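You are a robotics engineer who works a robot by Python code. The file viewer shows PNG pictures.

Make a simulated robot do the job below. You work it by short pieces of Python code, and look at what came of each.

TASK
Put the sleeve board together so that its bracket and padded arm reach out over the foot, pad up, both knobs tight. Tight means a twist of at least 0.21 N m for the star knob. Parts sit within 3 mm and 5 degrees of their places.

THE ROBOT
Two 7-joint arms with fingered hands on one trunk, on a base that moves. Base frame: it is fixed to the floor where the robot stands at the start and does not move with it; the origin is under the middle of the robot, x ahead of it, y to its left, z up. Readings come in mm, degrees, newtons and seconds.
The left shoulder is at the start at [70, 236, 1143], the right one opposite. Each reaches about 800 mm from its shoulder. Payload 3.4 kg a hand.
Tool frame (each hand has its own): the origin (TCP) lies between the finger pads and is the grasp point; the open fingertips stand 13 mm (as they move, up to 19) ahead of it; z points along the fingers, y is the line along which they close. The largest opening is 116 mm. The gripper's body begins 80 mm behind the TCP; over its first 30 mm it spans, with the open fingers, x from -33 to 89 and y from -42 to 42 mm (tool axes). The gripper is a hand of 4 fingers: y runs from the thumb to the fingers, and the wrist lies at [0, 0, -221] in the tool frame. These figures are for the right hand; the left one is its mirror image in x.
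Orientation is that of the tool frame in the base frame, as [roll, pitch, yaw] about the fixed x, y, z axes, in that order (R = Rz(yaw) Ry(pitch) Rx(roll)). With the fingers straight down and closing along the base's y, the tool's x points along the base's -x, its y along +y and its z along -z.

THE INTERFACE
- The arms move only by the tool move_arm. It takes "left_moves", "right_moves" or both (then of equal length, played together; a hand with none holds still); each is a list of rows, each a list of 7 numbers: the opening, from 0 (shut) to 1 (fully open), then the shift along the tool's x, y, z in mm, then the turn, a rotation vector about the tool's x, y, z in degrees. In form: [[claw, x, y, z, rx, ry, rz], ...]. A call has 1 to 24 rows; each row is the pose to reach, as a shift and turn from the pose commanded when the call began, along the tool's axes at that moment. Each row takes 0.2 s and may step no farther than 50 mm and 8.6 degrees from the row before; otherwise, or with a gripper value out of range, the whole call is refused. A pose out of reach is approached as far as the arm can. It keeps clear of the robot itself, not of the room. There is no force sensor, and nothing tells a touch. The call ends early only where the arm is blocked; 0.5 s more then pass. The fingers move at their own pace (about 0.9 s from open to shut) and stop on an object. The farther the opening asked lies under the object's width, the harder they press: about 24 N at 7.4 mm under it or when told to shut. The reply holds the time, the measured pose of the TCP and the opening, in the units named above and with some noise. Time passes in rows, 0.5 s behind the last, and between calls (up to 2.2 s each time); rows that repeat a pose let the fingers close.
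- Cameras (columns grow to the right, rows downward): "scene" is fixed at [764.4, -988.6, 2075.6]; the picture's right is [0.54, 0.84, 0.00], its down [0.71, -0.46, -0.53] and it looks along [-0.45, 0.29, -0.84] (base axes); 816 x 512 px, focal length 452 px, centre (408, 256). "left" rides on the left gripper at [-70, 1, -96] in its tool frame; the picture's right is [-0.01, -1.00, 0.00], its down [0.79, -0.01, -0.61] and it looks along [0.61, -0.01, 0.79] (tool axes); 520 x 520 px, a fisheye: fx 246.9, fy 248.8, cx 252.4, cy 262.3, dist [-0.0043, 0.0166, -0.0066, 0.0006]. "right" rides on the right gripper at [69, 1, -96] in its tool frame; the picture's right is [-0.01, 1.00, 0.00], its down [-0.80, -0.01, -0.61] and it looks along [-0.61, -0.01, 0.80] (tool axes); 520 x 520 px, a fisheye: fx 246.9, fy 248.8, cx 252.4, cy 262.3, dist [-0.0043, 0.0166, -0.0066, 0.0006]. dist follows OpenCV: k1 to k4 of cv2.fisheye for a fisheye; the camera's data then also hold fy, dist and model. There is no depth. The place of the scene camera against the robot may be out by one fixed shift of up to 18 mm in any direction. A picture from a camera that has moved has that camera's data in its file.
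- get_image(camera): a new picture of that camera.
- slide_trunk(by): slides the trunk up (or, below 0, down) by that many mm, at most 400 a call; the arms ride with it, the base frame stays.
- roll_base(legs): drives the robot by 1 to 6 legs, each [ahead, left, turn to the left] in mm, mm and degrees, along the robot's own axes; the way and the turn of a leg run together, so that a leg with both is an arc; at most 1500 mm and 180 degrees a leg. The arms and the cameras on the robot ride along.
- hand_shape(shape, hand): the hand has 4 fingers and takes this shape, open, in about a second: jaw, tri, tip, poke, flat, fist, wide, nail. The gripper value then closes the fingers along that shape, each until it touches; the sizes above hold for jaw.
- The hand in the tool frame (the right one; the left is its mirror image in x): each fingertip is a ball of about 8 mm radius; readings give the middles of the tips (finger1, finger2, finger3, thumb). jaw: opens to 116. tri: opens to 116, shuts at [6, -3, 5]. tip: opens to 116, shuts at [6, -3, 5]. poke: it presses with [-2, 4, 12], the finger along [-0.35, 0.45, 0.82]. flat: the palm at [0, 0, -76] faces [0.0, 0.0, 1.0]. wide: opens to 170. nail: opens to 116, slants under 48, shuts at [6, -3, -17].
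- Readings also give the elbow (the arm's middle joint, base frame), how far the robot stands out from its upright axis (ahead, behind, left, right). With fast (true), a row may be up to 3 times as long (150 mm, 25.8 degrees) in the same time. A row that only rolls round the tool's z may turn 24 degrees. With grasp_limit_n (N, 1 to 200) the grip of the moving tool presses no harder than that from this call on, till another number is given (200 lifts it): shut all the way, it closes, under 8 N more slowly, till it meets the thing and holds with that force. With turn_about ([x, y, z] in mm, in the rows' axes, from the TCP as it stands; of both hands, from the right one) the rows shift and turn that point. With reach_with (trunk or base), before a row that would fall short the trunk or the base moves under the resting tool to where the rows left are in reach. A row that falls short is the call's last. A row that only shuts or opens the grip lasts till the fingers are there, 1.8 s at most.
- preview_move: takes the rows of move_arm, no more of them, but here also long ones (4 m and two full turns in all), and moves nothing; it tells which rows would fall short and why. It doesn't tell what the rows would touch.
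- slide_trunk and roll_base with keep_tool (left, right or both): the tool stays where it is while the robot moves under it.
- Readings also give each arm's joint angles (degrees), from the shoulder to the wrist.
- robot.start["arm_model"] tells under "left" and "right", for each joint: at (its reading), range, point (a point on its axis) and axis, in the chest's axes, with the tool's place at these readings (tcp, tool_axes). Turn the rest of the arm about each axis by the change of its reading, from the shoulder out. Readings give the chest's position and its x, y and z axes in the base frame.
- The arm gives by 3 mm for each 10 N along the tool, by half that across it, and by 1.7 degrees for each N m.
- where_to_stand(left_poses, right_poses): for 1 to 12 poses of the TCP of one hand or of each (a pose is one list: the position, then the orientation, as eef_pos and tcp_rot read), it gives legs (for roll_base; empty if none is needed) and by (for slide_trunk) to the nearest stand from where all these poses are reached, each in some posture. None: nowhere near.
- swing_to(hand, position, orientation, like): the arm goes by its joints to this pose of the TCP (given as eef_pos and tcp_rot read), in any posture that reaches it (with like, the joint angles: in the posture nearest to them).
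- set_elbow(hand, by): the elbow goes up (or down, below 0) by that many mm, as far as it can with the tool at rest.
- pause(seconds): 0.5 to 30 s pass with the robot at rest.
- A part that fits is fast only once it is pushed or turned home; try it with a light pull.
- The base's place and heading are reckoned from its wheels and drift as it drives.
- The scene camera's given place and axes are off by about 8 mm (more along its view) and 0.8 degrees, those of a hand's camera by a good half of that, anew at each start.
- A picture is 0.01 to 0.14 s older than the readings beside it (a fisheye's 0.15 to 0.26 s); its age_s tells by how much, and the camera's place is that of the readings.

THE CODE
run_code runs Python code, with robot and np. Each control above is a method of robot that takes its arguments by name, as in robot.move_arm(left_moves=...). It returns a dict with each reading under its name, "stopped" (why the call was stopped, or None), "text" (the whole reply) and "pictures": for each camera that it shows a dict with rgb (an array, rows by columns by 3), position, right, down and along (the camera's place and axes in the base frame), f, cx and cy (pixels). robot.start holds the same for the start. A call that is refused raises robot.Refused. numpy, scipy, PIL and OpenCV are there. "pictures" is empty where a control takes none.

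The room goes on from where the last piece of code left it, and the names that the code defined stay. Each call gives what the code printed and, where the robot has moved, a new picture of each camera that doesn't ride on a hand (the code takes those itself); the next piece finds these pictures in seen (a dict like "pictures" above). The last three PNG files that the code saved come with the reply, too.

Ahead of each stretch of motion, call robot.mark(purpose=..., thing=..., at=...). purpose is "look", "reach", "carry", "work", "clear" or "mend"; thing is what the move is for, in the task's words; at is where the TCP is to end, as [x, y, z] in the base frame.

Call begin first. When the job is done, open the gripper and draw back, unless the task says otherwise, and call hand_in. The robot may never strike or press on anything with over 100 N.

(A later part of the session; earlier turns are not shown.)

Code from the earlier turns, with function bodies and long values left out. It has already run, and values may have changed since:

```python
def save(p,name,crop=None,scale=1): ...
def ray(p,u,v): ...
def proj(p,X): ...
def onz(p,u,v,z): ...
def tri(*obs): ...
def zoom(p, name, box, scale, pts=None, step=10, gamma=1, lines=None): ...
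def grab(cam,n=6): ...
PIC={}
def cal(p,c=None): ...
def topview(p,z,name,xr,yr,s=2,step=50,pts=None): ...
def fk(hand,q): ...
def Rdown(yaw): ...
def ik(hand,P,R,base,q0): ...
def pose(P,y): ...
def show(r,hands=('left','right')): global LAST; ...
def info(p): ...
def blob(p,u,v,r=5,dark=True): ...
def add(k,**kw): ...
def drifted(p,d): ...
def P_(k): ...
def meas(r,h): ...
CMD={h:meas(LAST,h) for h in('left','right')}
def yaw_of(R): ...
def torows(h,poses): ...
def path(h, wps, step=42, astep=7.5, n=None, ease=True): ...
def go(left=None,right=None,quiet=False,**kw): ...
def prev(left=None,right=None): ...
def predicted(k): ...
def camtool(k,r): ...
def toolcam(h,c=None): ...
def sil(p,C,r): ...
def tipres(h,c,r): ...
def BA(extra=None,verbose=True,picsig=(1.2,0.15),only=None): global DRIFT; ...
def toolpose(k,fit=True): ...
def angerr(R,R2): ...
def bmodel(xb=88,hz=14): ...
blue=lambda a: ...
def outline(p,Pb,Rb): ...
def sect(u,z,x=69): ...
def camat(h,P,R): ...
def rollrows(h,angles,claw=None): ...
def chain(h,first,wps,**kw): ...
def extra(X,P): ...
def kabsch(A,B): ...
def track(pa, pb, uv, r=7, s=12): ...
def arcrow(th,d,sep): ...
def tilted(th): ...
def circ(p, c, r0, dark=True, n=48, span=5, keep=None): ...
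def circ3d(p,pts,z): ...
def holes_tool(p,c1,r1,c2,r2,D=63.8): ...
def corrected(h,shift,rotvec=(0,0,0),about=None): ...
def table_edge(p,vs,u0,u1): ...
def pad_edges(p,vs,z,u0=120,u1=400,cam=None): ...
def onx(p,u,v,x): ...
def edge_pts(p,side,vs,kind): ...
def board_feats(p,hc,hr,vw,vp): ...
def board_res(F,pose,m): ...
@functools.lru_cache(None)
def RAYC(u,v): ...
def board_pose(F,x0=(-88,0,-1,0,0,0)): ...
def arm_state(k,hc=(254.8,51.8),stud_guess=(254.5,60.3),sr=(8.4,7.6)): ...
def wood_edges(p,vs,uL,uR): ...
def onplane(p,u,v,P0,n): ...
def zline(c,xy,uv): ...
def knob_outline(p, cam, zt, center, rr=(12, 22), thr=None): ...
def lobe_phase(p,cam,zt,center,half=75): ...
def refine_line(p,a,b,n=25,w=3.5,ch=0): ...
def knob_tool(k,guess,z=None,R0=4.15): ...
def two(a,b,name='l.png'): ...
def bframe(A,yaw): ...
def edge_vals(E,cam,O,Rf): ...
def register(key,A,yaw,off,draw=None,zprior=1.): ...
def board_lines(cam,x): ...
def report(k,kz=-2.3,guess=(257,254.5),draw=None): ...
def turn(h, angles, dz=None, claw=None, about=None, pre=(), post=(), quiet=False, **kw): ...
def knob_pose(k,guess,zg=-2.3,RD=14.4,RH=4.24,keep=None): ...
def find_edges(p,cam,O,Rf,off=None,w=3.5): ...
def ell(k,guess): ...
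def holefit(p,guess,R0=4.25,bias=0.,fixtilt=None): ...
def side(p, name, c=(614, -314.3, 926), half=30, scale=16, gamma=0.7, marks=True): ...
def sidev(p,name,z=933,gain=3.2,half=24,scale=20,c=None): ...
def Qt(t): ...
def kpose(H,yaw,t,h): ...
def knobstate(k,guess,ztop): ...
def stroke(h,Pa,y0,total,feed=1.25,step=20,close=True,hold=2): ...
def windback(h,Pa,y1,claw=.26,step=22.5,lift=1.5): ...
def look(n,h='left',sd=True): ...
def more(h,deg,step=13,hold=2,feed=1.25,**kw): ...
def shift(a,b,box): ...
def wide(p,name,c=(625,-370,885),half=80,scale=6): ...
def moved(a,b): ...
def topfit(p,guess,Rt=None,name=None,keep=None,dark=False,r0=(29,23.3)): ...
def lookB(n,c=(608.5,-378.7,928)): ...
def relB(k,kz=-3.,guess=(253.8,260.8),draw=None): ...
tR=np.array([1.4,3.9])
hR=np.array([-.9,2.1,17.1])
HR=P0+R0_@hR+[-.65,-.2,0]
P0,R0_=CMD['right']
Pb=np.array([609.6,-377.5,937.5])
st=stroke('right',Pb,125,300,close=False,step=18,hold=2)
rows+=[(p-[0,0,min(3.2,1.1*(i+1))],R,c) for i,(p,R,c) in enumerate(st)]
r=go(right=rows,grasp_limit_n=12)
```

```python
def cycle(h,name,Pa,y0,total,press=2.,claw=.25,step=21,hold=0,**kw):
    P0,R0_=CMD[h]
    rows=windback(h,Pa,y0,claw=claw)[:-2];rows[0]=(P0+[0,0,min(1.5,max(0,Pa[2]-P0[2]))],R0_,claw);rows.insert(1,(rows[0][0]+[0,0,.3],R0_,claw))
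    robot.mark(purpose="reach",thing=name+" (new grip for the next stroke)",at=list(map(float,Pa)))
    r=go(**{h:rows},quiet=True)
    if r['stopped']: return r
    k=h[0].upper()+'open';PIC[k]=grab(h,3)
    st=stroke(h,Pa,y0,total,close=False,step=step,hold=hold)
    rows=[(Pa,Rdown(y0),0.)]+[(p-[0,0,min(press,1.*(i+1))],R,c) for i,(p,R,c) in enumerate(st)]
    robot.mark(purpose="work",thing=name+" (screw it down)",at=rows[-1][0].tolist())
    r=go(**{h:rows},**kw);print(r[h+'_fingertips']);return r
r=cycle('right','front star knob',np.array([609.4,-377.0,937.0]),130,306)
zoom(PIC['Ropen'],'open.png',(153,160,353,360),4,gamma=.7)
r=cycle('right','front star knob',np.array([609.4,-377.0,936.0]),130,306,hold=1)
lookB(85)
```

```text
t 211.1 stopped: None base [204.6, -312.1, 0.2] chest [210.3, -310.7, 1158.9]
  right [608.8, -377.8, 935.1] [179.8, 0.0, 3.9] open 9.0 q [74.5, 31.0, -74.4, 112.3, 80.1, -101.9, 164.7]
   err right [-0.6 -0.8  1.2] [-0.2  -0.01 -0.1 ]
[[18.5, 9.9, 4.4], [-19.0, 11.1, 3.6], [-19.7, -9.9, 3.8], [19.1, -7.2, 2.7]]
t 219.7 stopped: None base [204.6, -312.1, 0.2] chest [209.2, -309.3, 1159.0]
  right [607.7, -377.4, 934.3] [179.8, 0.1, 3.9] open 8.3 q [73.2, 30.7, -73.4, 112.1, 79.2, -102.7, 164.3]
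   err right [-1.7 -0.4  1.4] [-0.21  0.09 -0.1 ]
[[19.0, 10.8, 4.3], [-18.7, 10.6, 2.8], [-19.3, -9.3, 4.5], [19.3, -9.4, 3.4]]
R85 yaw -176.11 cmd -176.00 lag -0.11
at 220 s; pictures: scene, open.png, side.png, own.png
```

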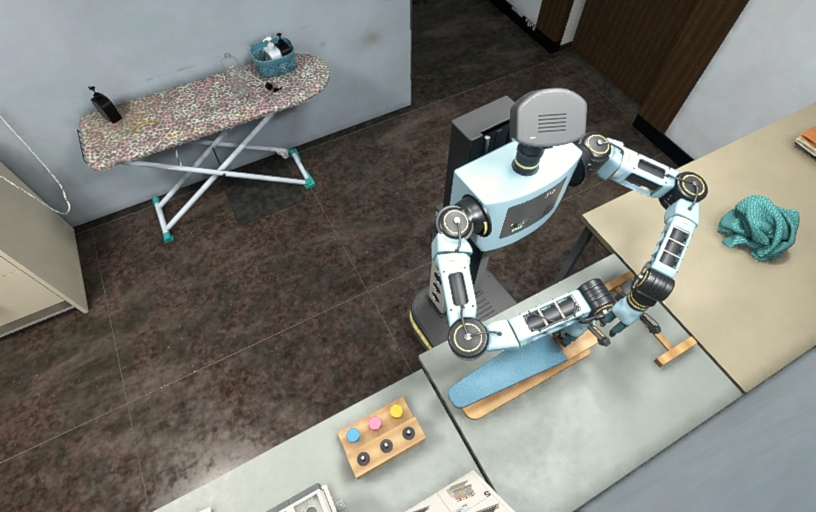

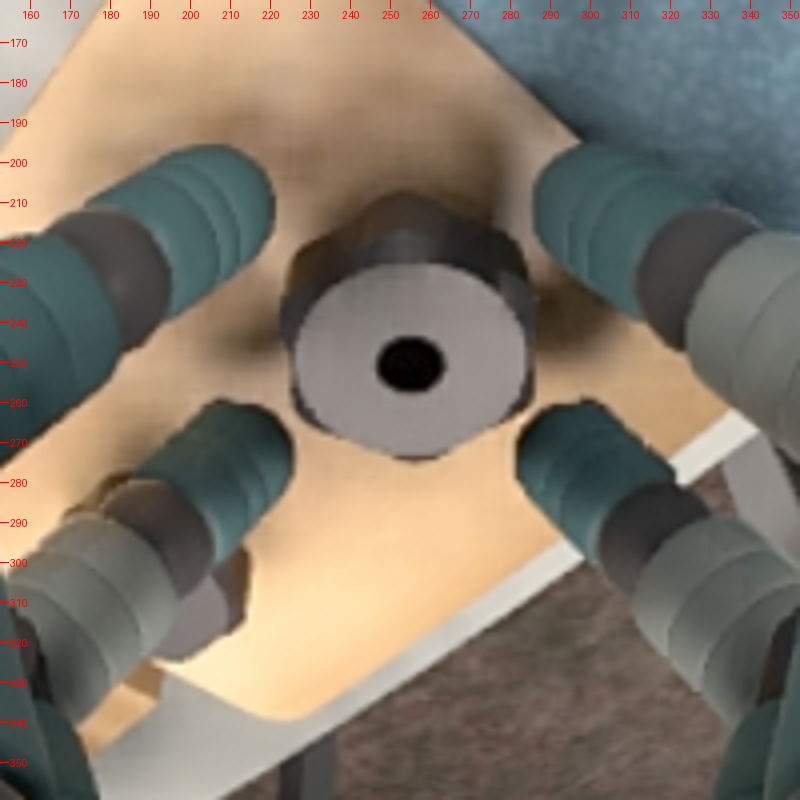

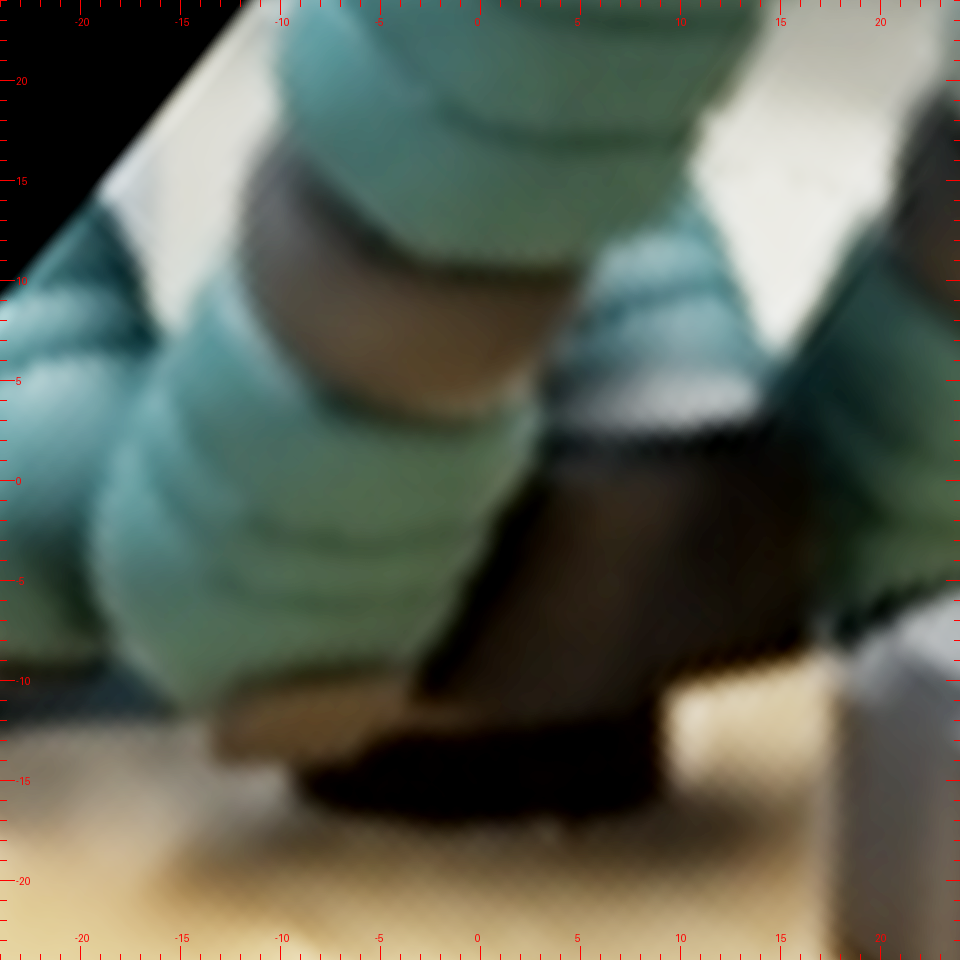

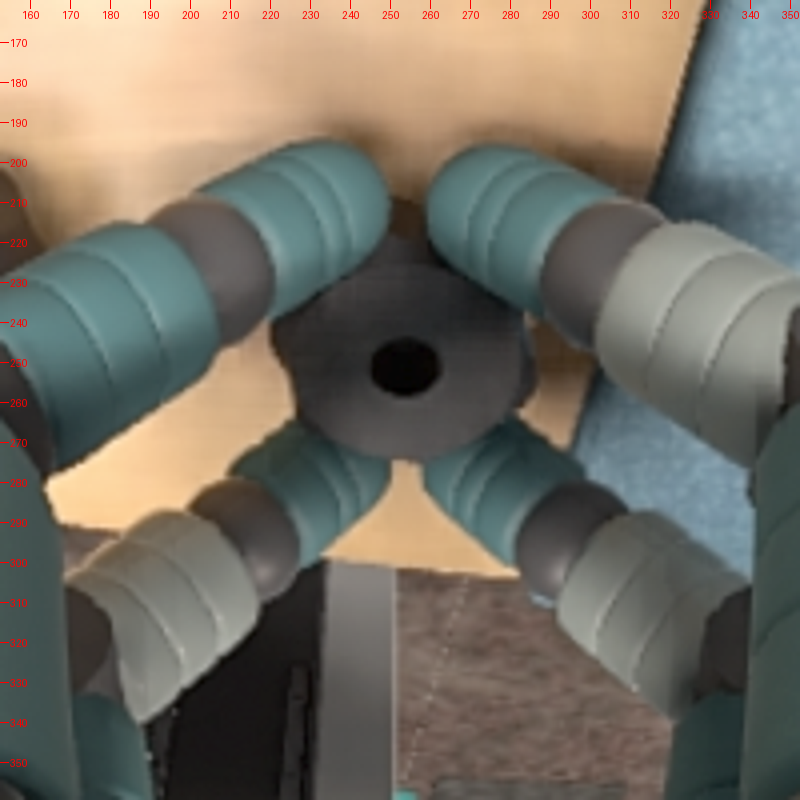

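```python
r=cycle('right','front star knob',np.array([609.4,-377.0,935.2]),135,312,hold=1)
zoom(PIC['Ropen'],'open.png',(153,160,353,360),4,gamma=.7)
lookB(86)
```

```text
t 228.2 stopped: None base [204.6, -312.2, 0.2] chest [210.2, -310.4, 1160.7]
  right [608.8, -378.0, 931.9] [179.8, 0.3, 2.7] open 8.8 q [72.6, 30.6, -73.3, 111.8, 78.9, -102.6, 165.2]
   err right [-0.6 -1.  -0.2] [-0.21  0.29 -0.3 ]
[[18.7, 8.2, 2.1], [-19.9, 10.0, 4.6], [-19.5, -10.6, 2.6], [19.5, -8.4, 3.2]]
R86 yaw -177.22 cmd -177.00 lag -0.22
at 228 s; pictures: scene, open.png, side.png, own.png
```

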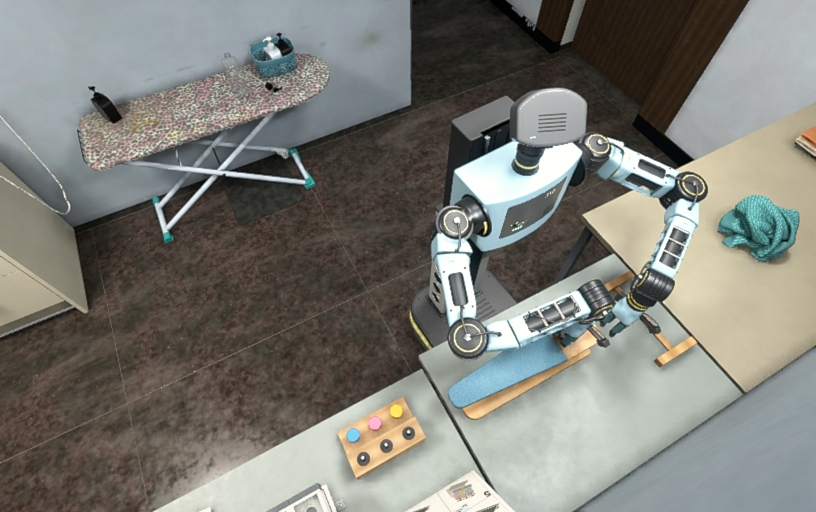

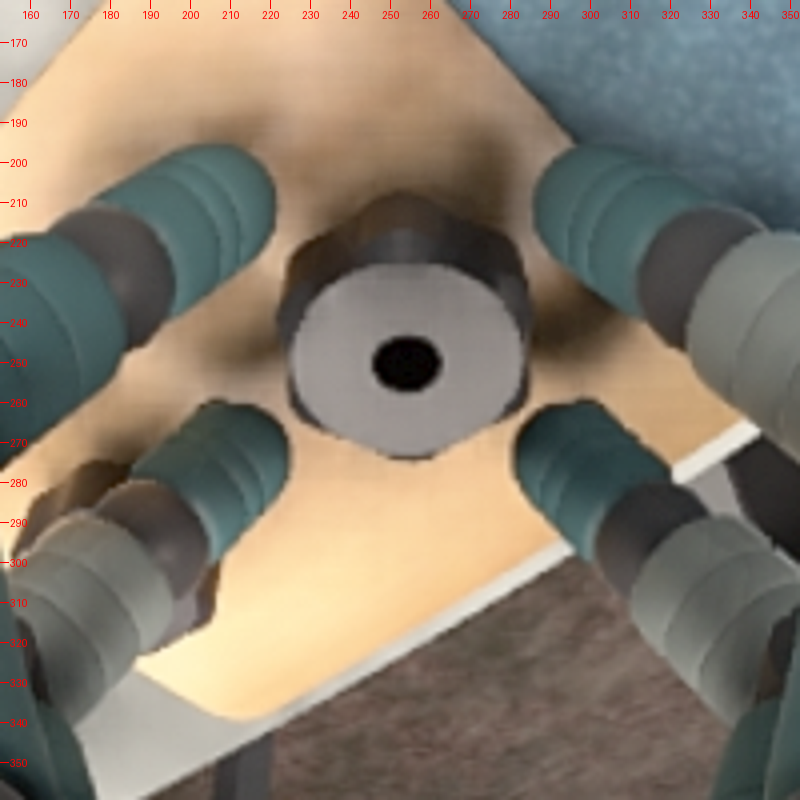

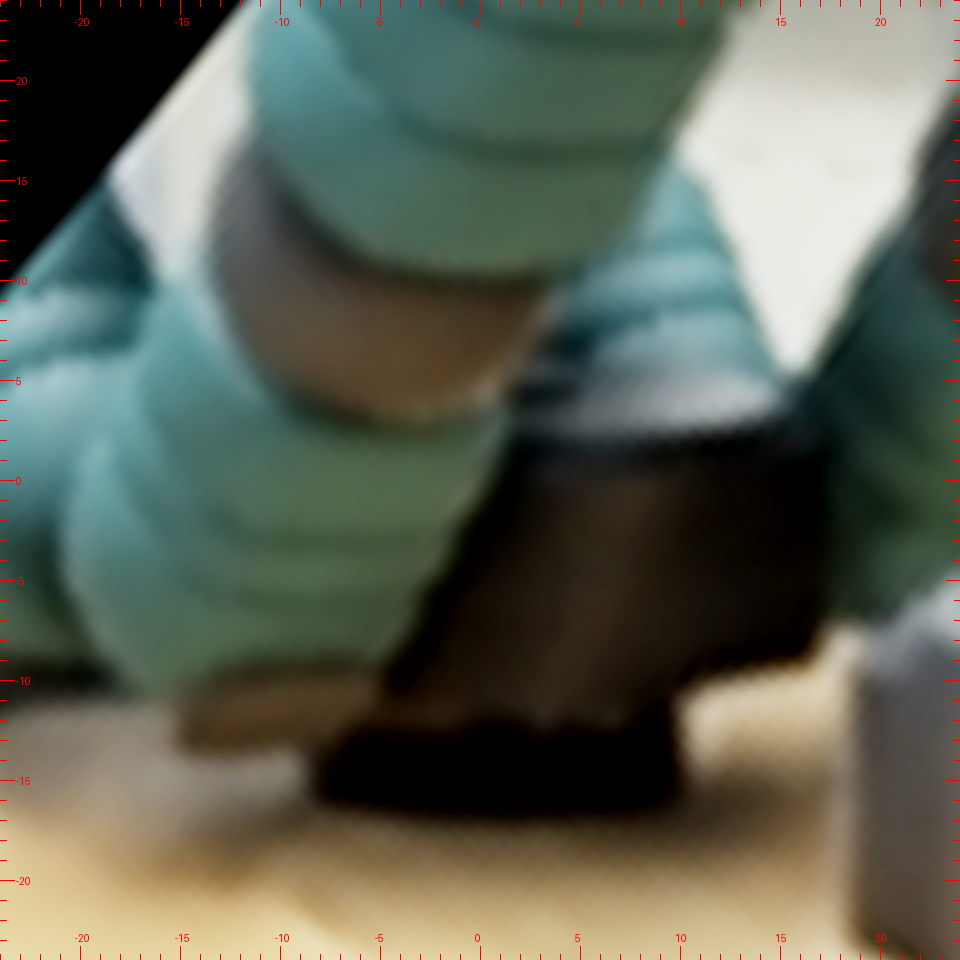

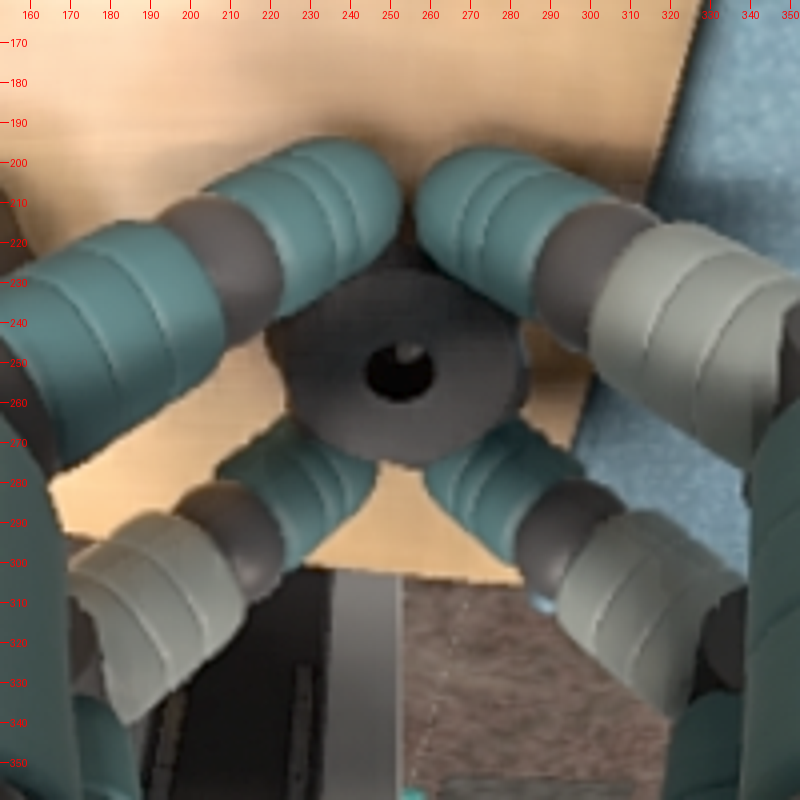

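```python
r=cycle('right','front star knob',np.array([609.2,-377.0,934.4]),134,166,step=17,hold=2,grasp_limit_n=18)
zoom(PIC['Ropen'],'open.png',(153,160,353,360),4,gamma=.7)
lookB(87)
```

```text
t 235.6 stopped: None base [204.6, -312.1, 0.2] chest [210.4, -310.5, 1156.3]
  right [608.6, -376.8, 932.4] [179.9, 0.3, 148.0] open 10.8 q [78.8, 32.1, -78.9, 112.6, 82.7, -98.3, 21.2]
   err right [-0.6  0.2  0.6] [-0.07 -0.31  0.  ]
[[18.9, 9.9, 3.2], [-19.1, 7.9, 3.4], [-19.0, -8.9, 3.1], [19.4, -8.1, 2.3]]
R87 yaw -31.96 cmd -32.00 lag 0.04
at 236 s; pictures: scene, open.png, side.png, own.png
```

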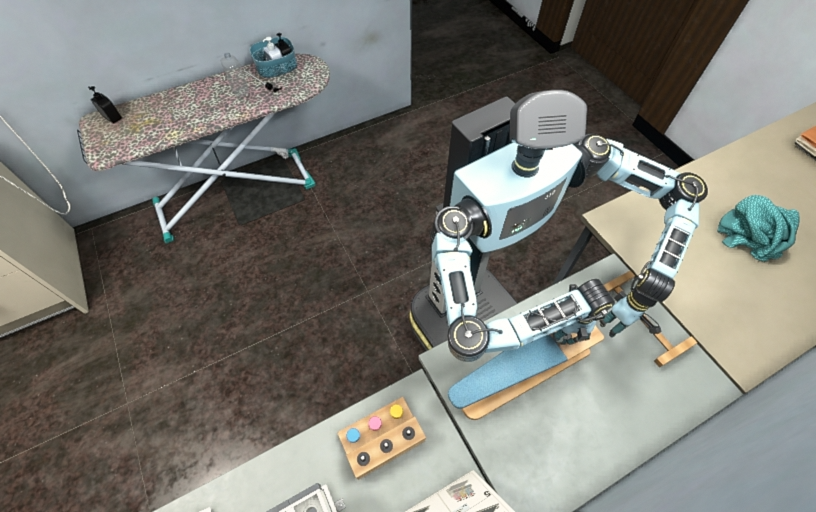

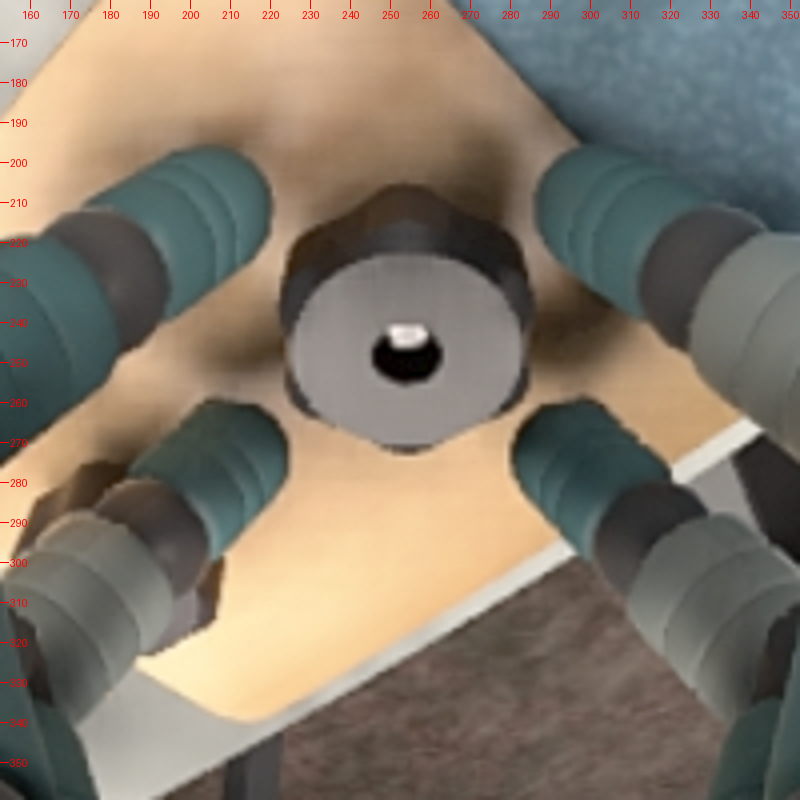

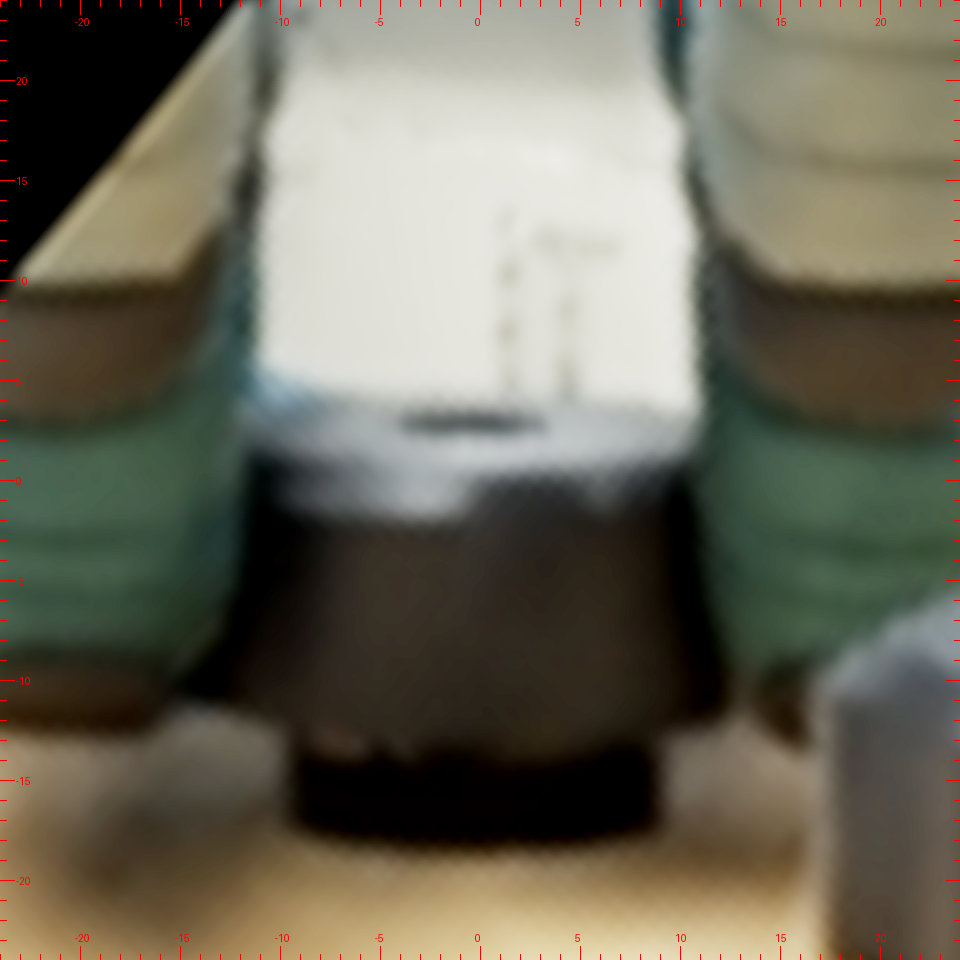

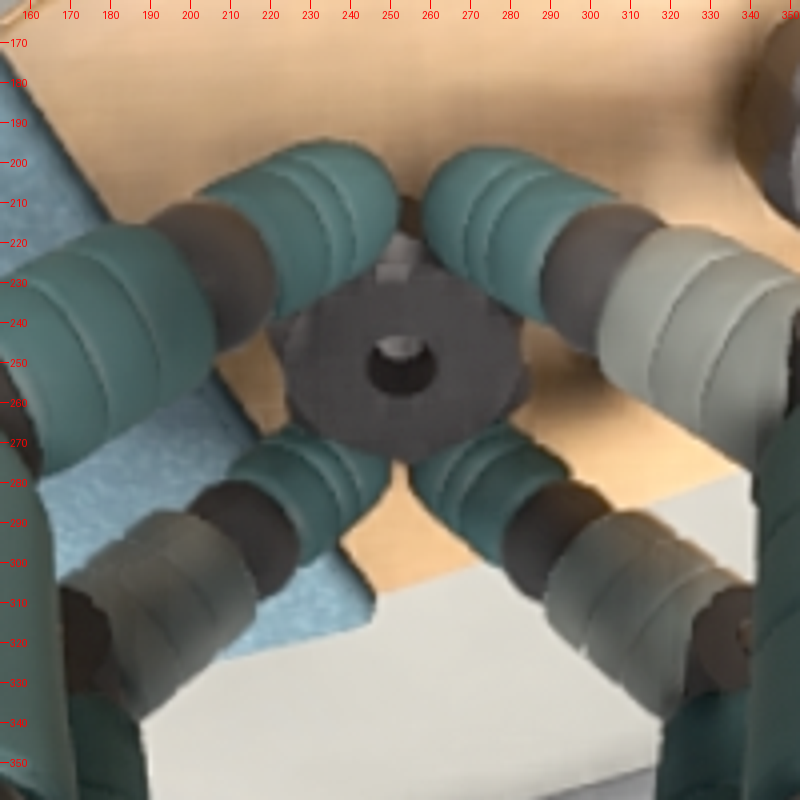

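```python
robot.mark(purpose="work",thing="front star knob (tighten it)",at=CMD['right'][0].tolist())
r=more('right',72,step=13,hold=2)
lookB(88)
```

```text
t 237.6 stopped: None base [204.6, -312.2, 0.2] chest [211.4, -312.0, 1156.6]
  right [608.3, -377.1, 932.3] [-180.0, 0.1, 75.8] open 10.8 q [76.1, 31.5, -75.9, 112.5, 81.3, -100.6, 93.0]
   err right [-0.9 -0.1  0.7] [-0.1   0.02 -0.2 ]
[[18.9, 9.9, 3.2], [-19.1, 7.9, 3.4], [-19.0, -8.9, 3.1], [19.4, -8.1, 2.3]]
R88 yaw -104.26 cmd -104.00 lag -0.26
at 240 s; pictures: scene, side.png, own.png
```

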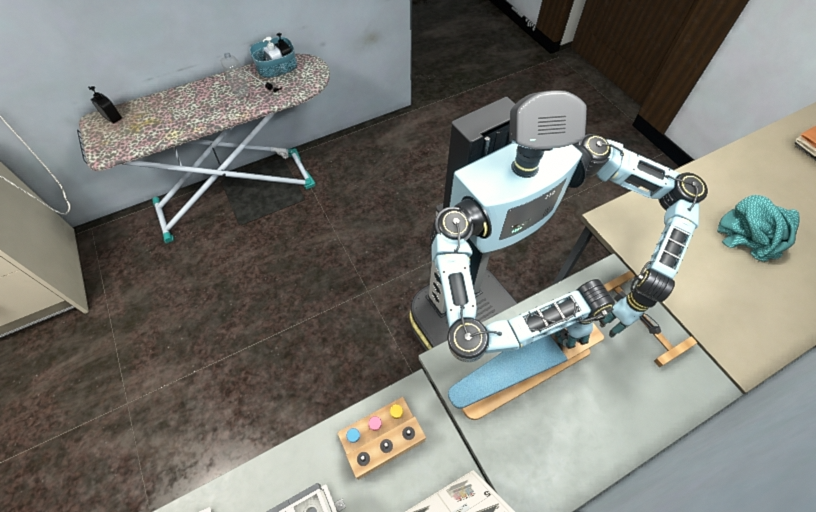

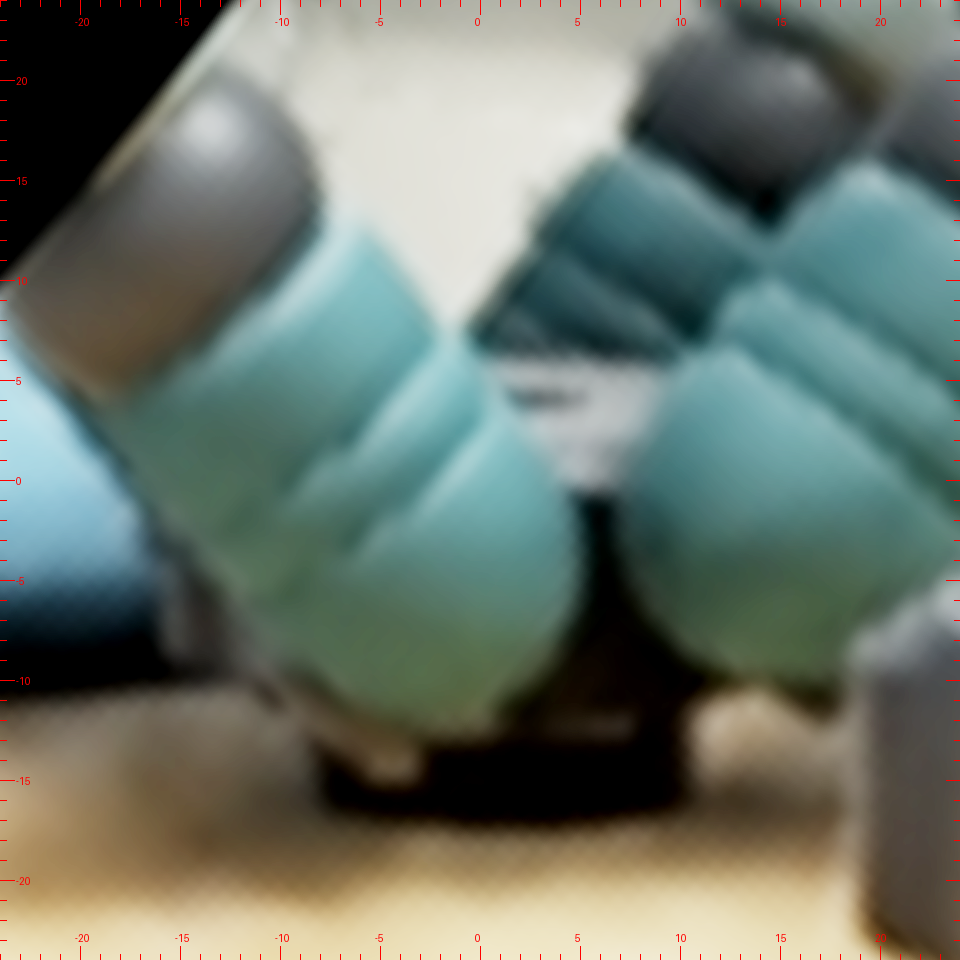

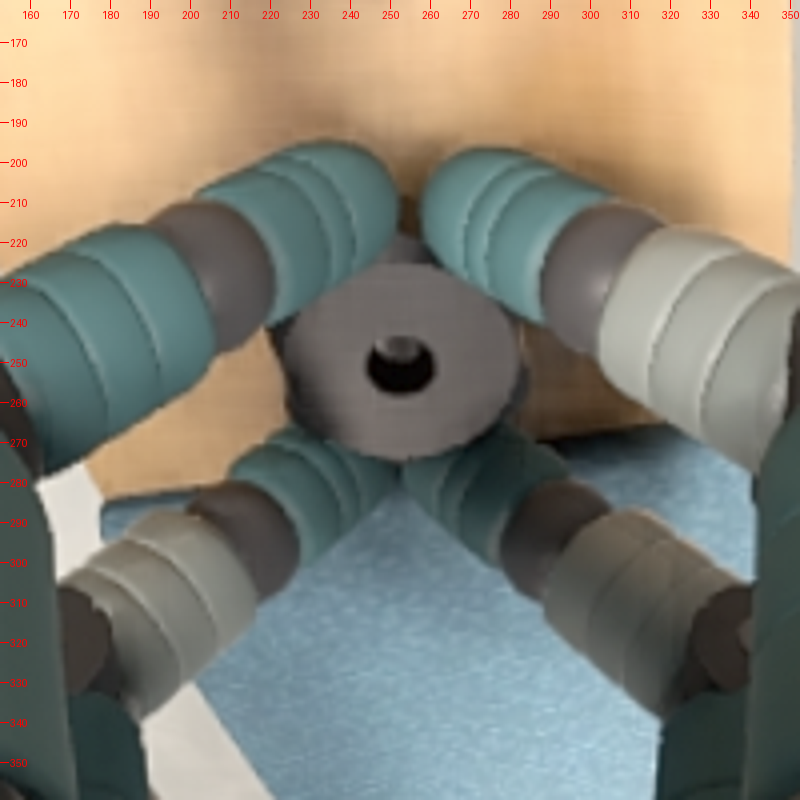

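```python
robot.mark(purpose="work",thing="front star knob (tighten it)",at=CMD['right'][0].tolist())
r=more('right',73,step=13,hold=2)
lookB(89)
```

```text
t 242.3 stopped: None base [204.6, -312.1, 0.2] chest [208.9, -310.6, 1155.9]
  right [607.6, -377.9, 932.0] [179.9, 0.2, 3.3] open 10.8 q [72.6, 30.6, -72.5, 112.2, 79.1, -103.4, 164.9]
   err right [-1.6 -0.9  0.7] [-0.11  0.19  0.3 ]
[[18.9, 9.9, 3.2], [-19.1, 7.9, 3.4], [-19.0, -8.9, 3.1], [19.4, -8.1, 2.3]]
R89 yaw -176.62 cmd -177.00 lag 0.38
at 242 s; pictures: scene, side.png, own.png
```

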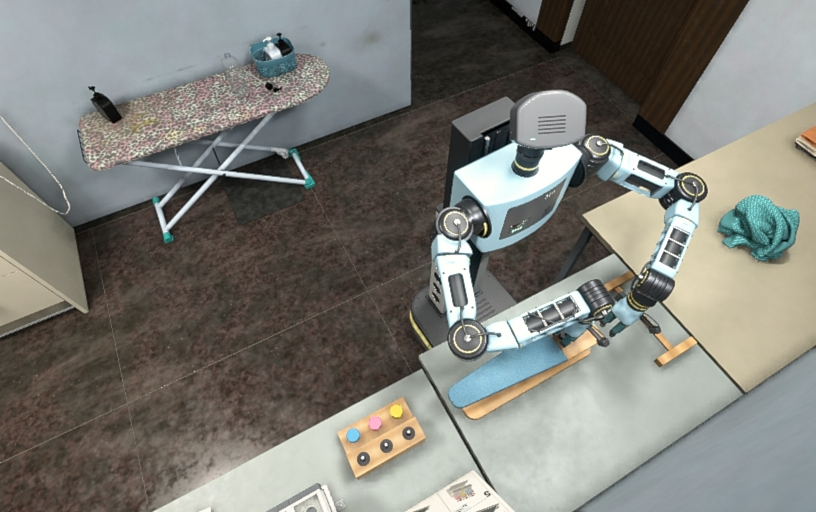

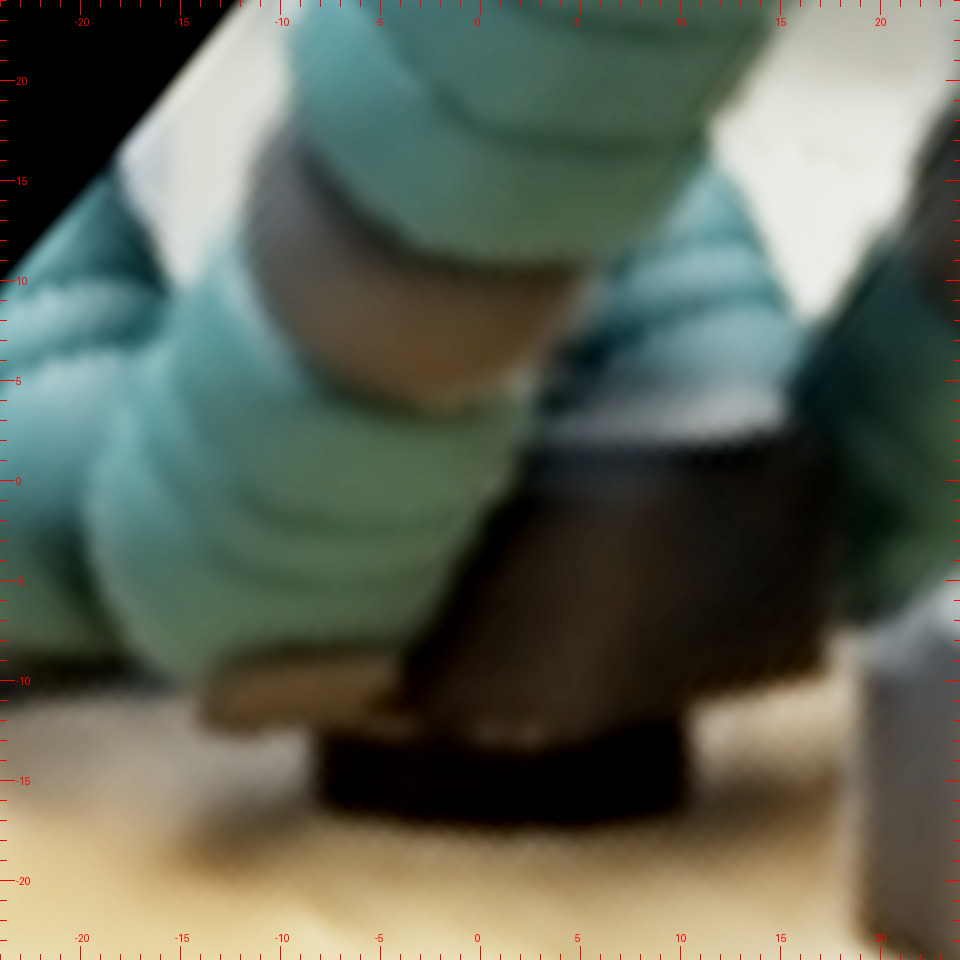

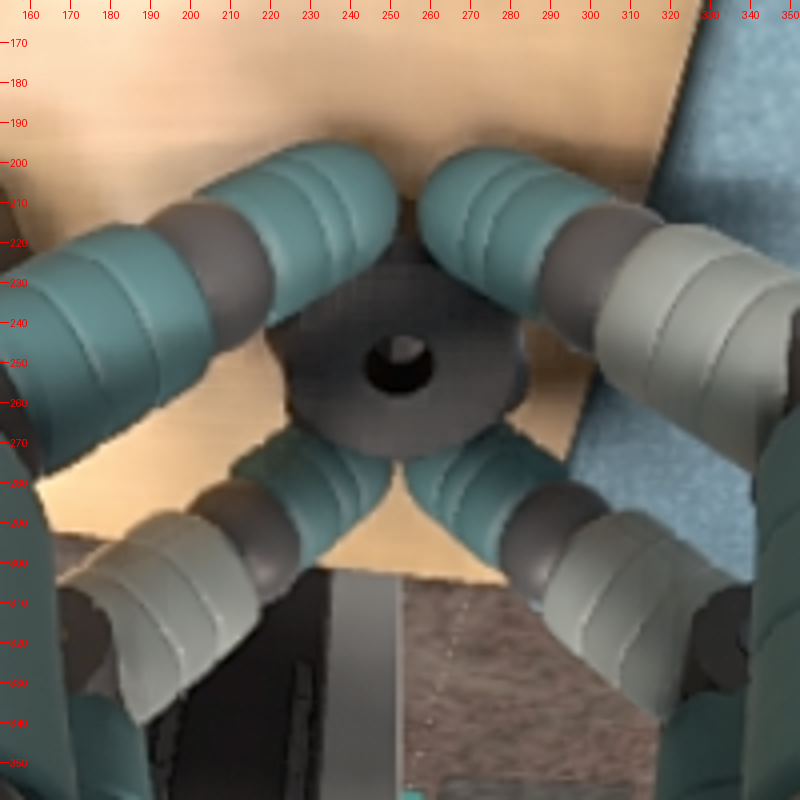

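```python
r=cycle('right','front star knob',np.array([609.2,-377.0,933.6]),-50,40,step=8,hold=2,grasp_limit_n=24)
zoom(PIC['Ropen'],'open.png',(153,160,353,360),4,gamma=.7)
lookB(90)
```

```text
t 247.3 stopped: None base [204.6, -312.1, 0.2] chest [210.2, -310.1, 1156.0]
  right [609.7, -377.5, 930.6] [-179.9, 0.1, 90.3] open 7.0 q [76.4, 31.5, -76.3, 112.3, 81.5, -100.3, 78.4]
   err right [ 0.5 -0.5 -0.9] [-0.1  0.1  0.3]
[[18.5, 7.6, 2.9], [-18.9, 8.6, 3.4], [-18.7, -9.5, 3.1], [20.4, -3.0, 0.4]]
R90 yaw -89.50 cmd -90.00 lag 0.50
at 247 s; pictures: scene, open.png, side.png, own.png
```

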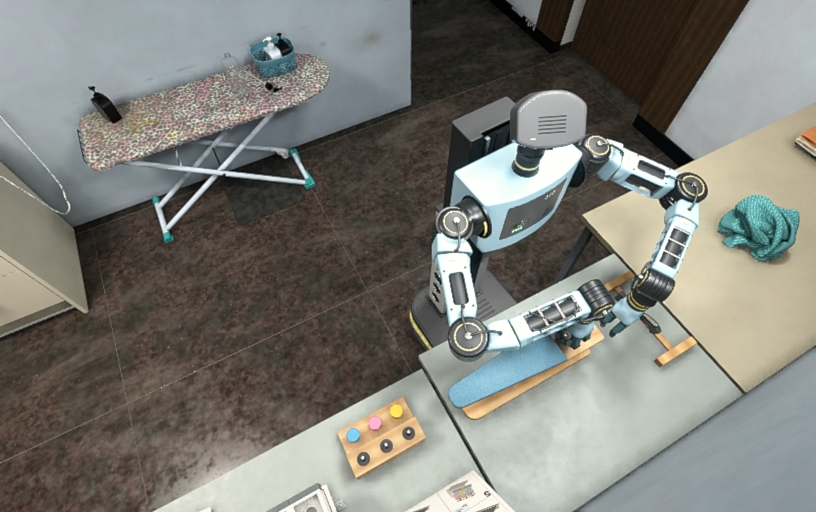

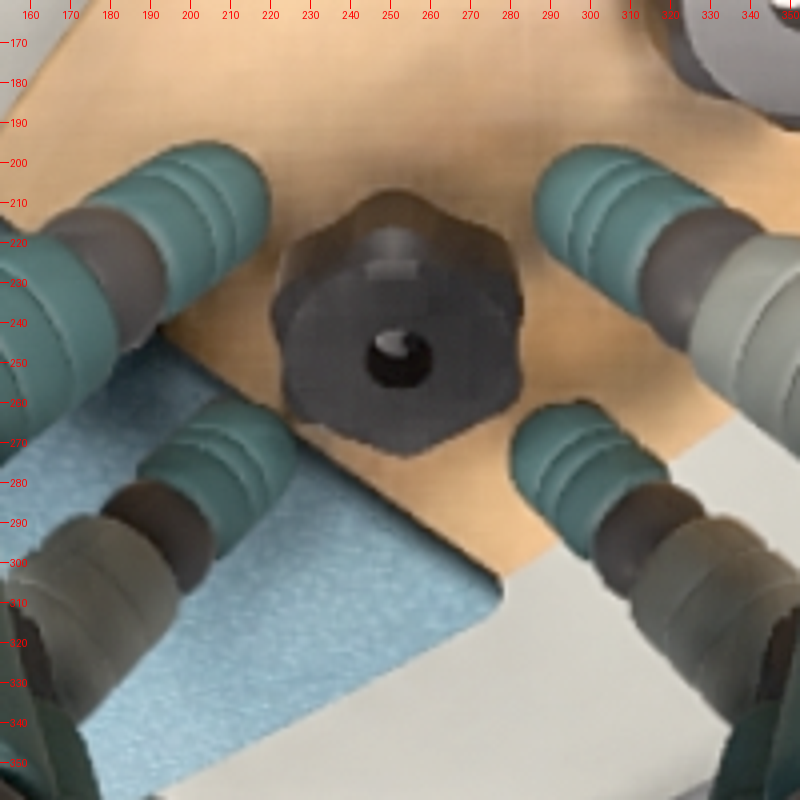

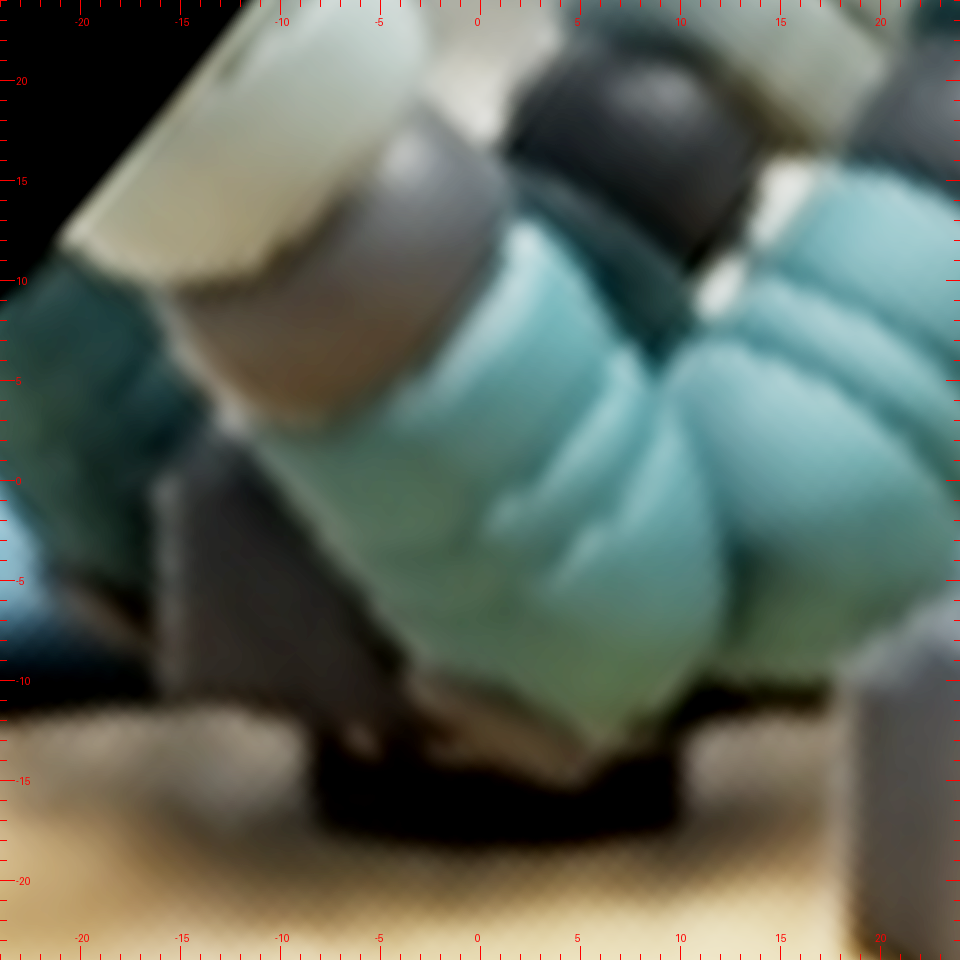

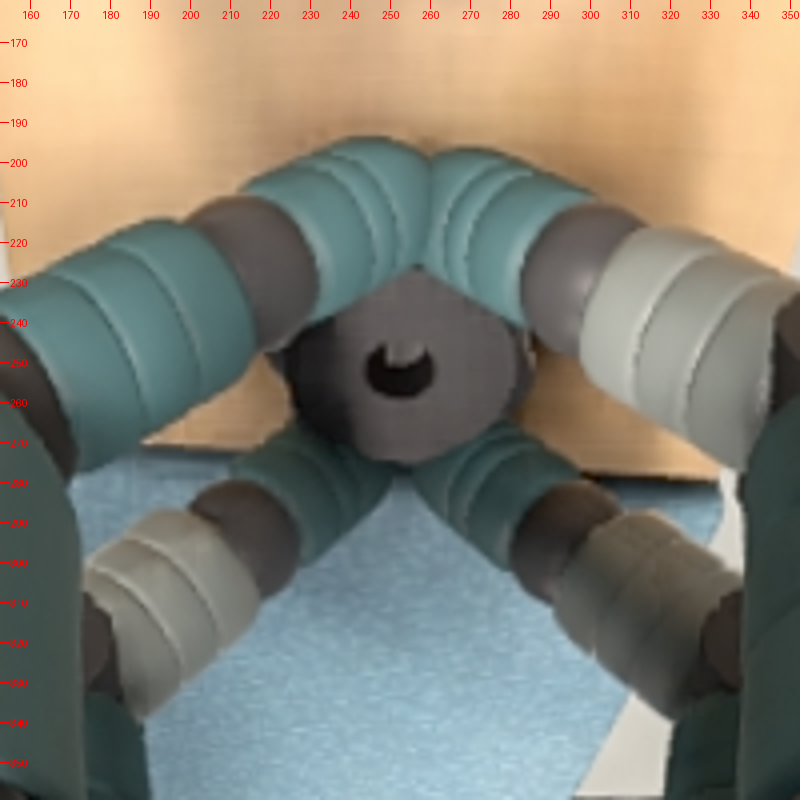

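```python
robot.mark(purpose="work",thing="front star knob (tighten it)",at=CMD['right'][0].tolist())
r=more('right',22,step=6,hold=2,feed=0)
lookB(91)
```

```text
t 248.8 stopped: None base [204.6, -312.1, 0.2] chest [210.6, -310.5, 1156.2]
  right [608.8, -378.0, 931.1] [-179.8, 0.1, 68.3] open 6.1 q [75.1, 31.2, -75.0, 112.2, 80.8, -101.5, 100.2]
   err right [-0.4 -1.  -0.4] [-0.02  0.22  0.3 ]
[[18.6, 6.6, 3.5], [-18.9, 8.6, 3.4], [-18.7, -9.5, 3.1], [20.0, 1.0, -2.3]]
R91 yaw -111.68 cmd -112.00 lag 0.32
at 249 s; pictures: scene, side.png, own.png
```

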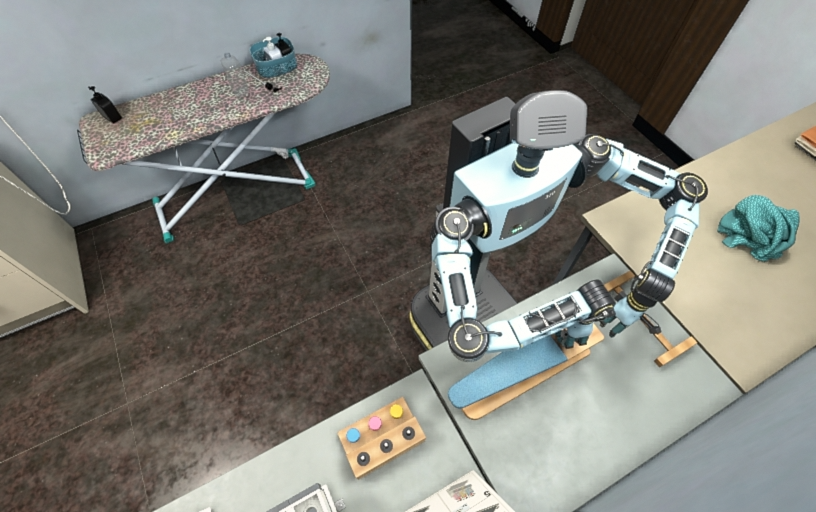

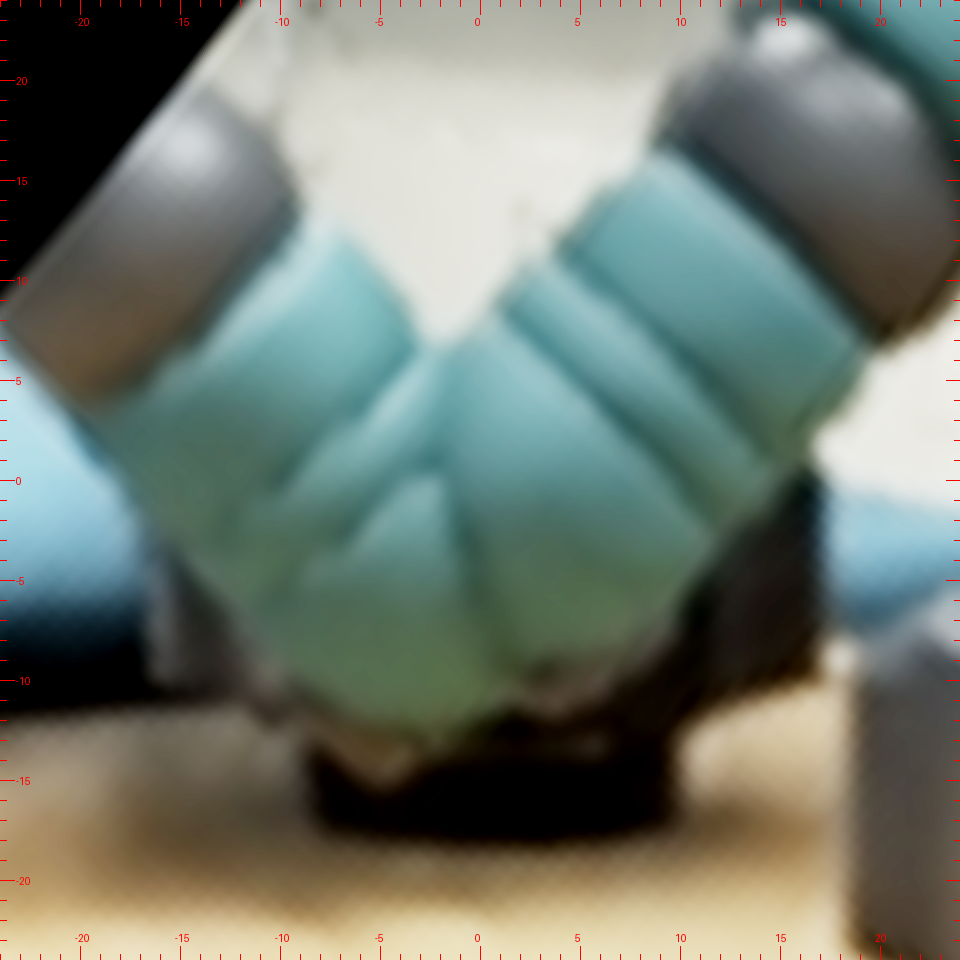

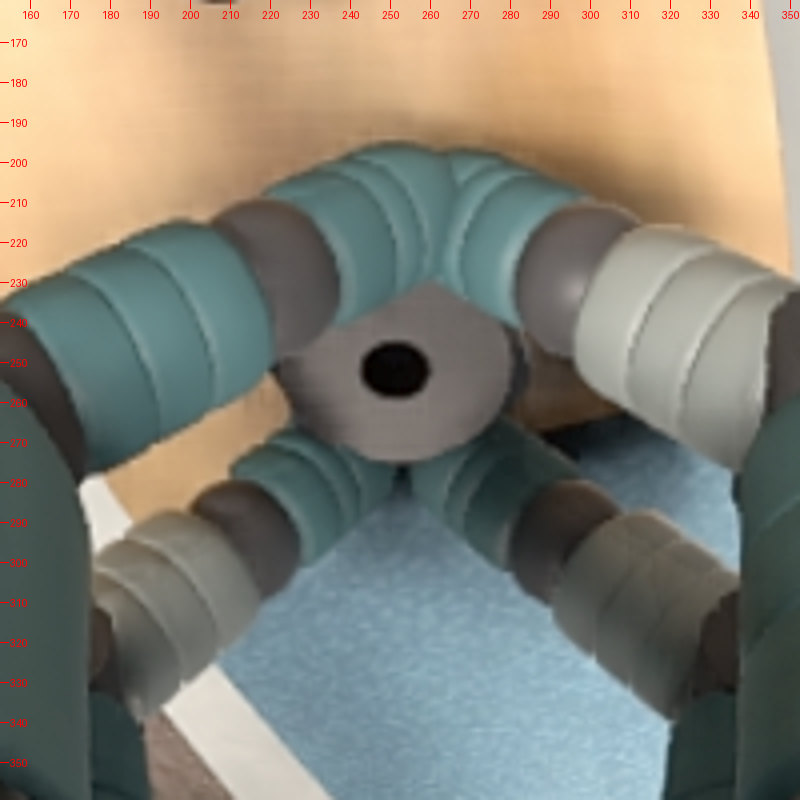

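```python
P0,R0_=CMD['right'];print(P0)
Pb=np.array([609.0,-377.2,930.0])
rows=[(P0+[0,0,1.5],R0_,.22),(P0+[0,0,2],R0_,.22),(P0+[0,0,2],Rdown(-104),.22),(P0+[0,0,1],Rdown(-96),.22),(Pb,Rdown(-94),.22),(Pb,Rdown(-94),.22),(Pb,Rdown(-94),.22)]
robot.mark(purpose="reach",thing="front star knob (lower grip to tighten it)",at=Pb.tolist())
r=go(right=rows);print(r['right_fingertips'])
lookB(92)
```

```text
[ 609.2  -377.    931.46]
t 250.8 stopped: None base [204.6, -312.1, 0.2] chest [210.5, -309.2, 1155.5]
  right [610.8, -376.1, 933.1] [180.0, -0.3, 85.5] open 20.0 q [76.7, 31.6, -76.1, 112.2, 81.9, -100.1, 83.1]
   err right [1.8 1.1 3.1] [ 0.3  -0.02 -0.5 ]
[[19.6, 12.5, 2.6], [-18.5, 10.5, 1.8], [-19.2, -24.5, 3.6], [19.2, -3.6, -1.9]]
R92 yaw -94.39 cmd -94.00 lag -0.39
at 251 s; pictures: scene, side.png, own.png
```

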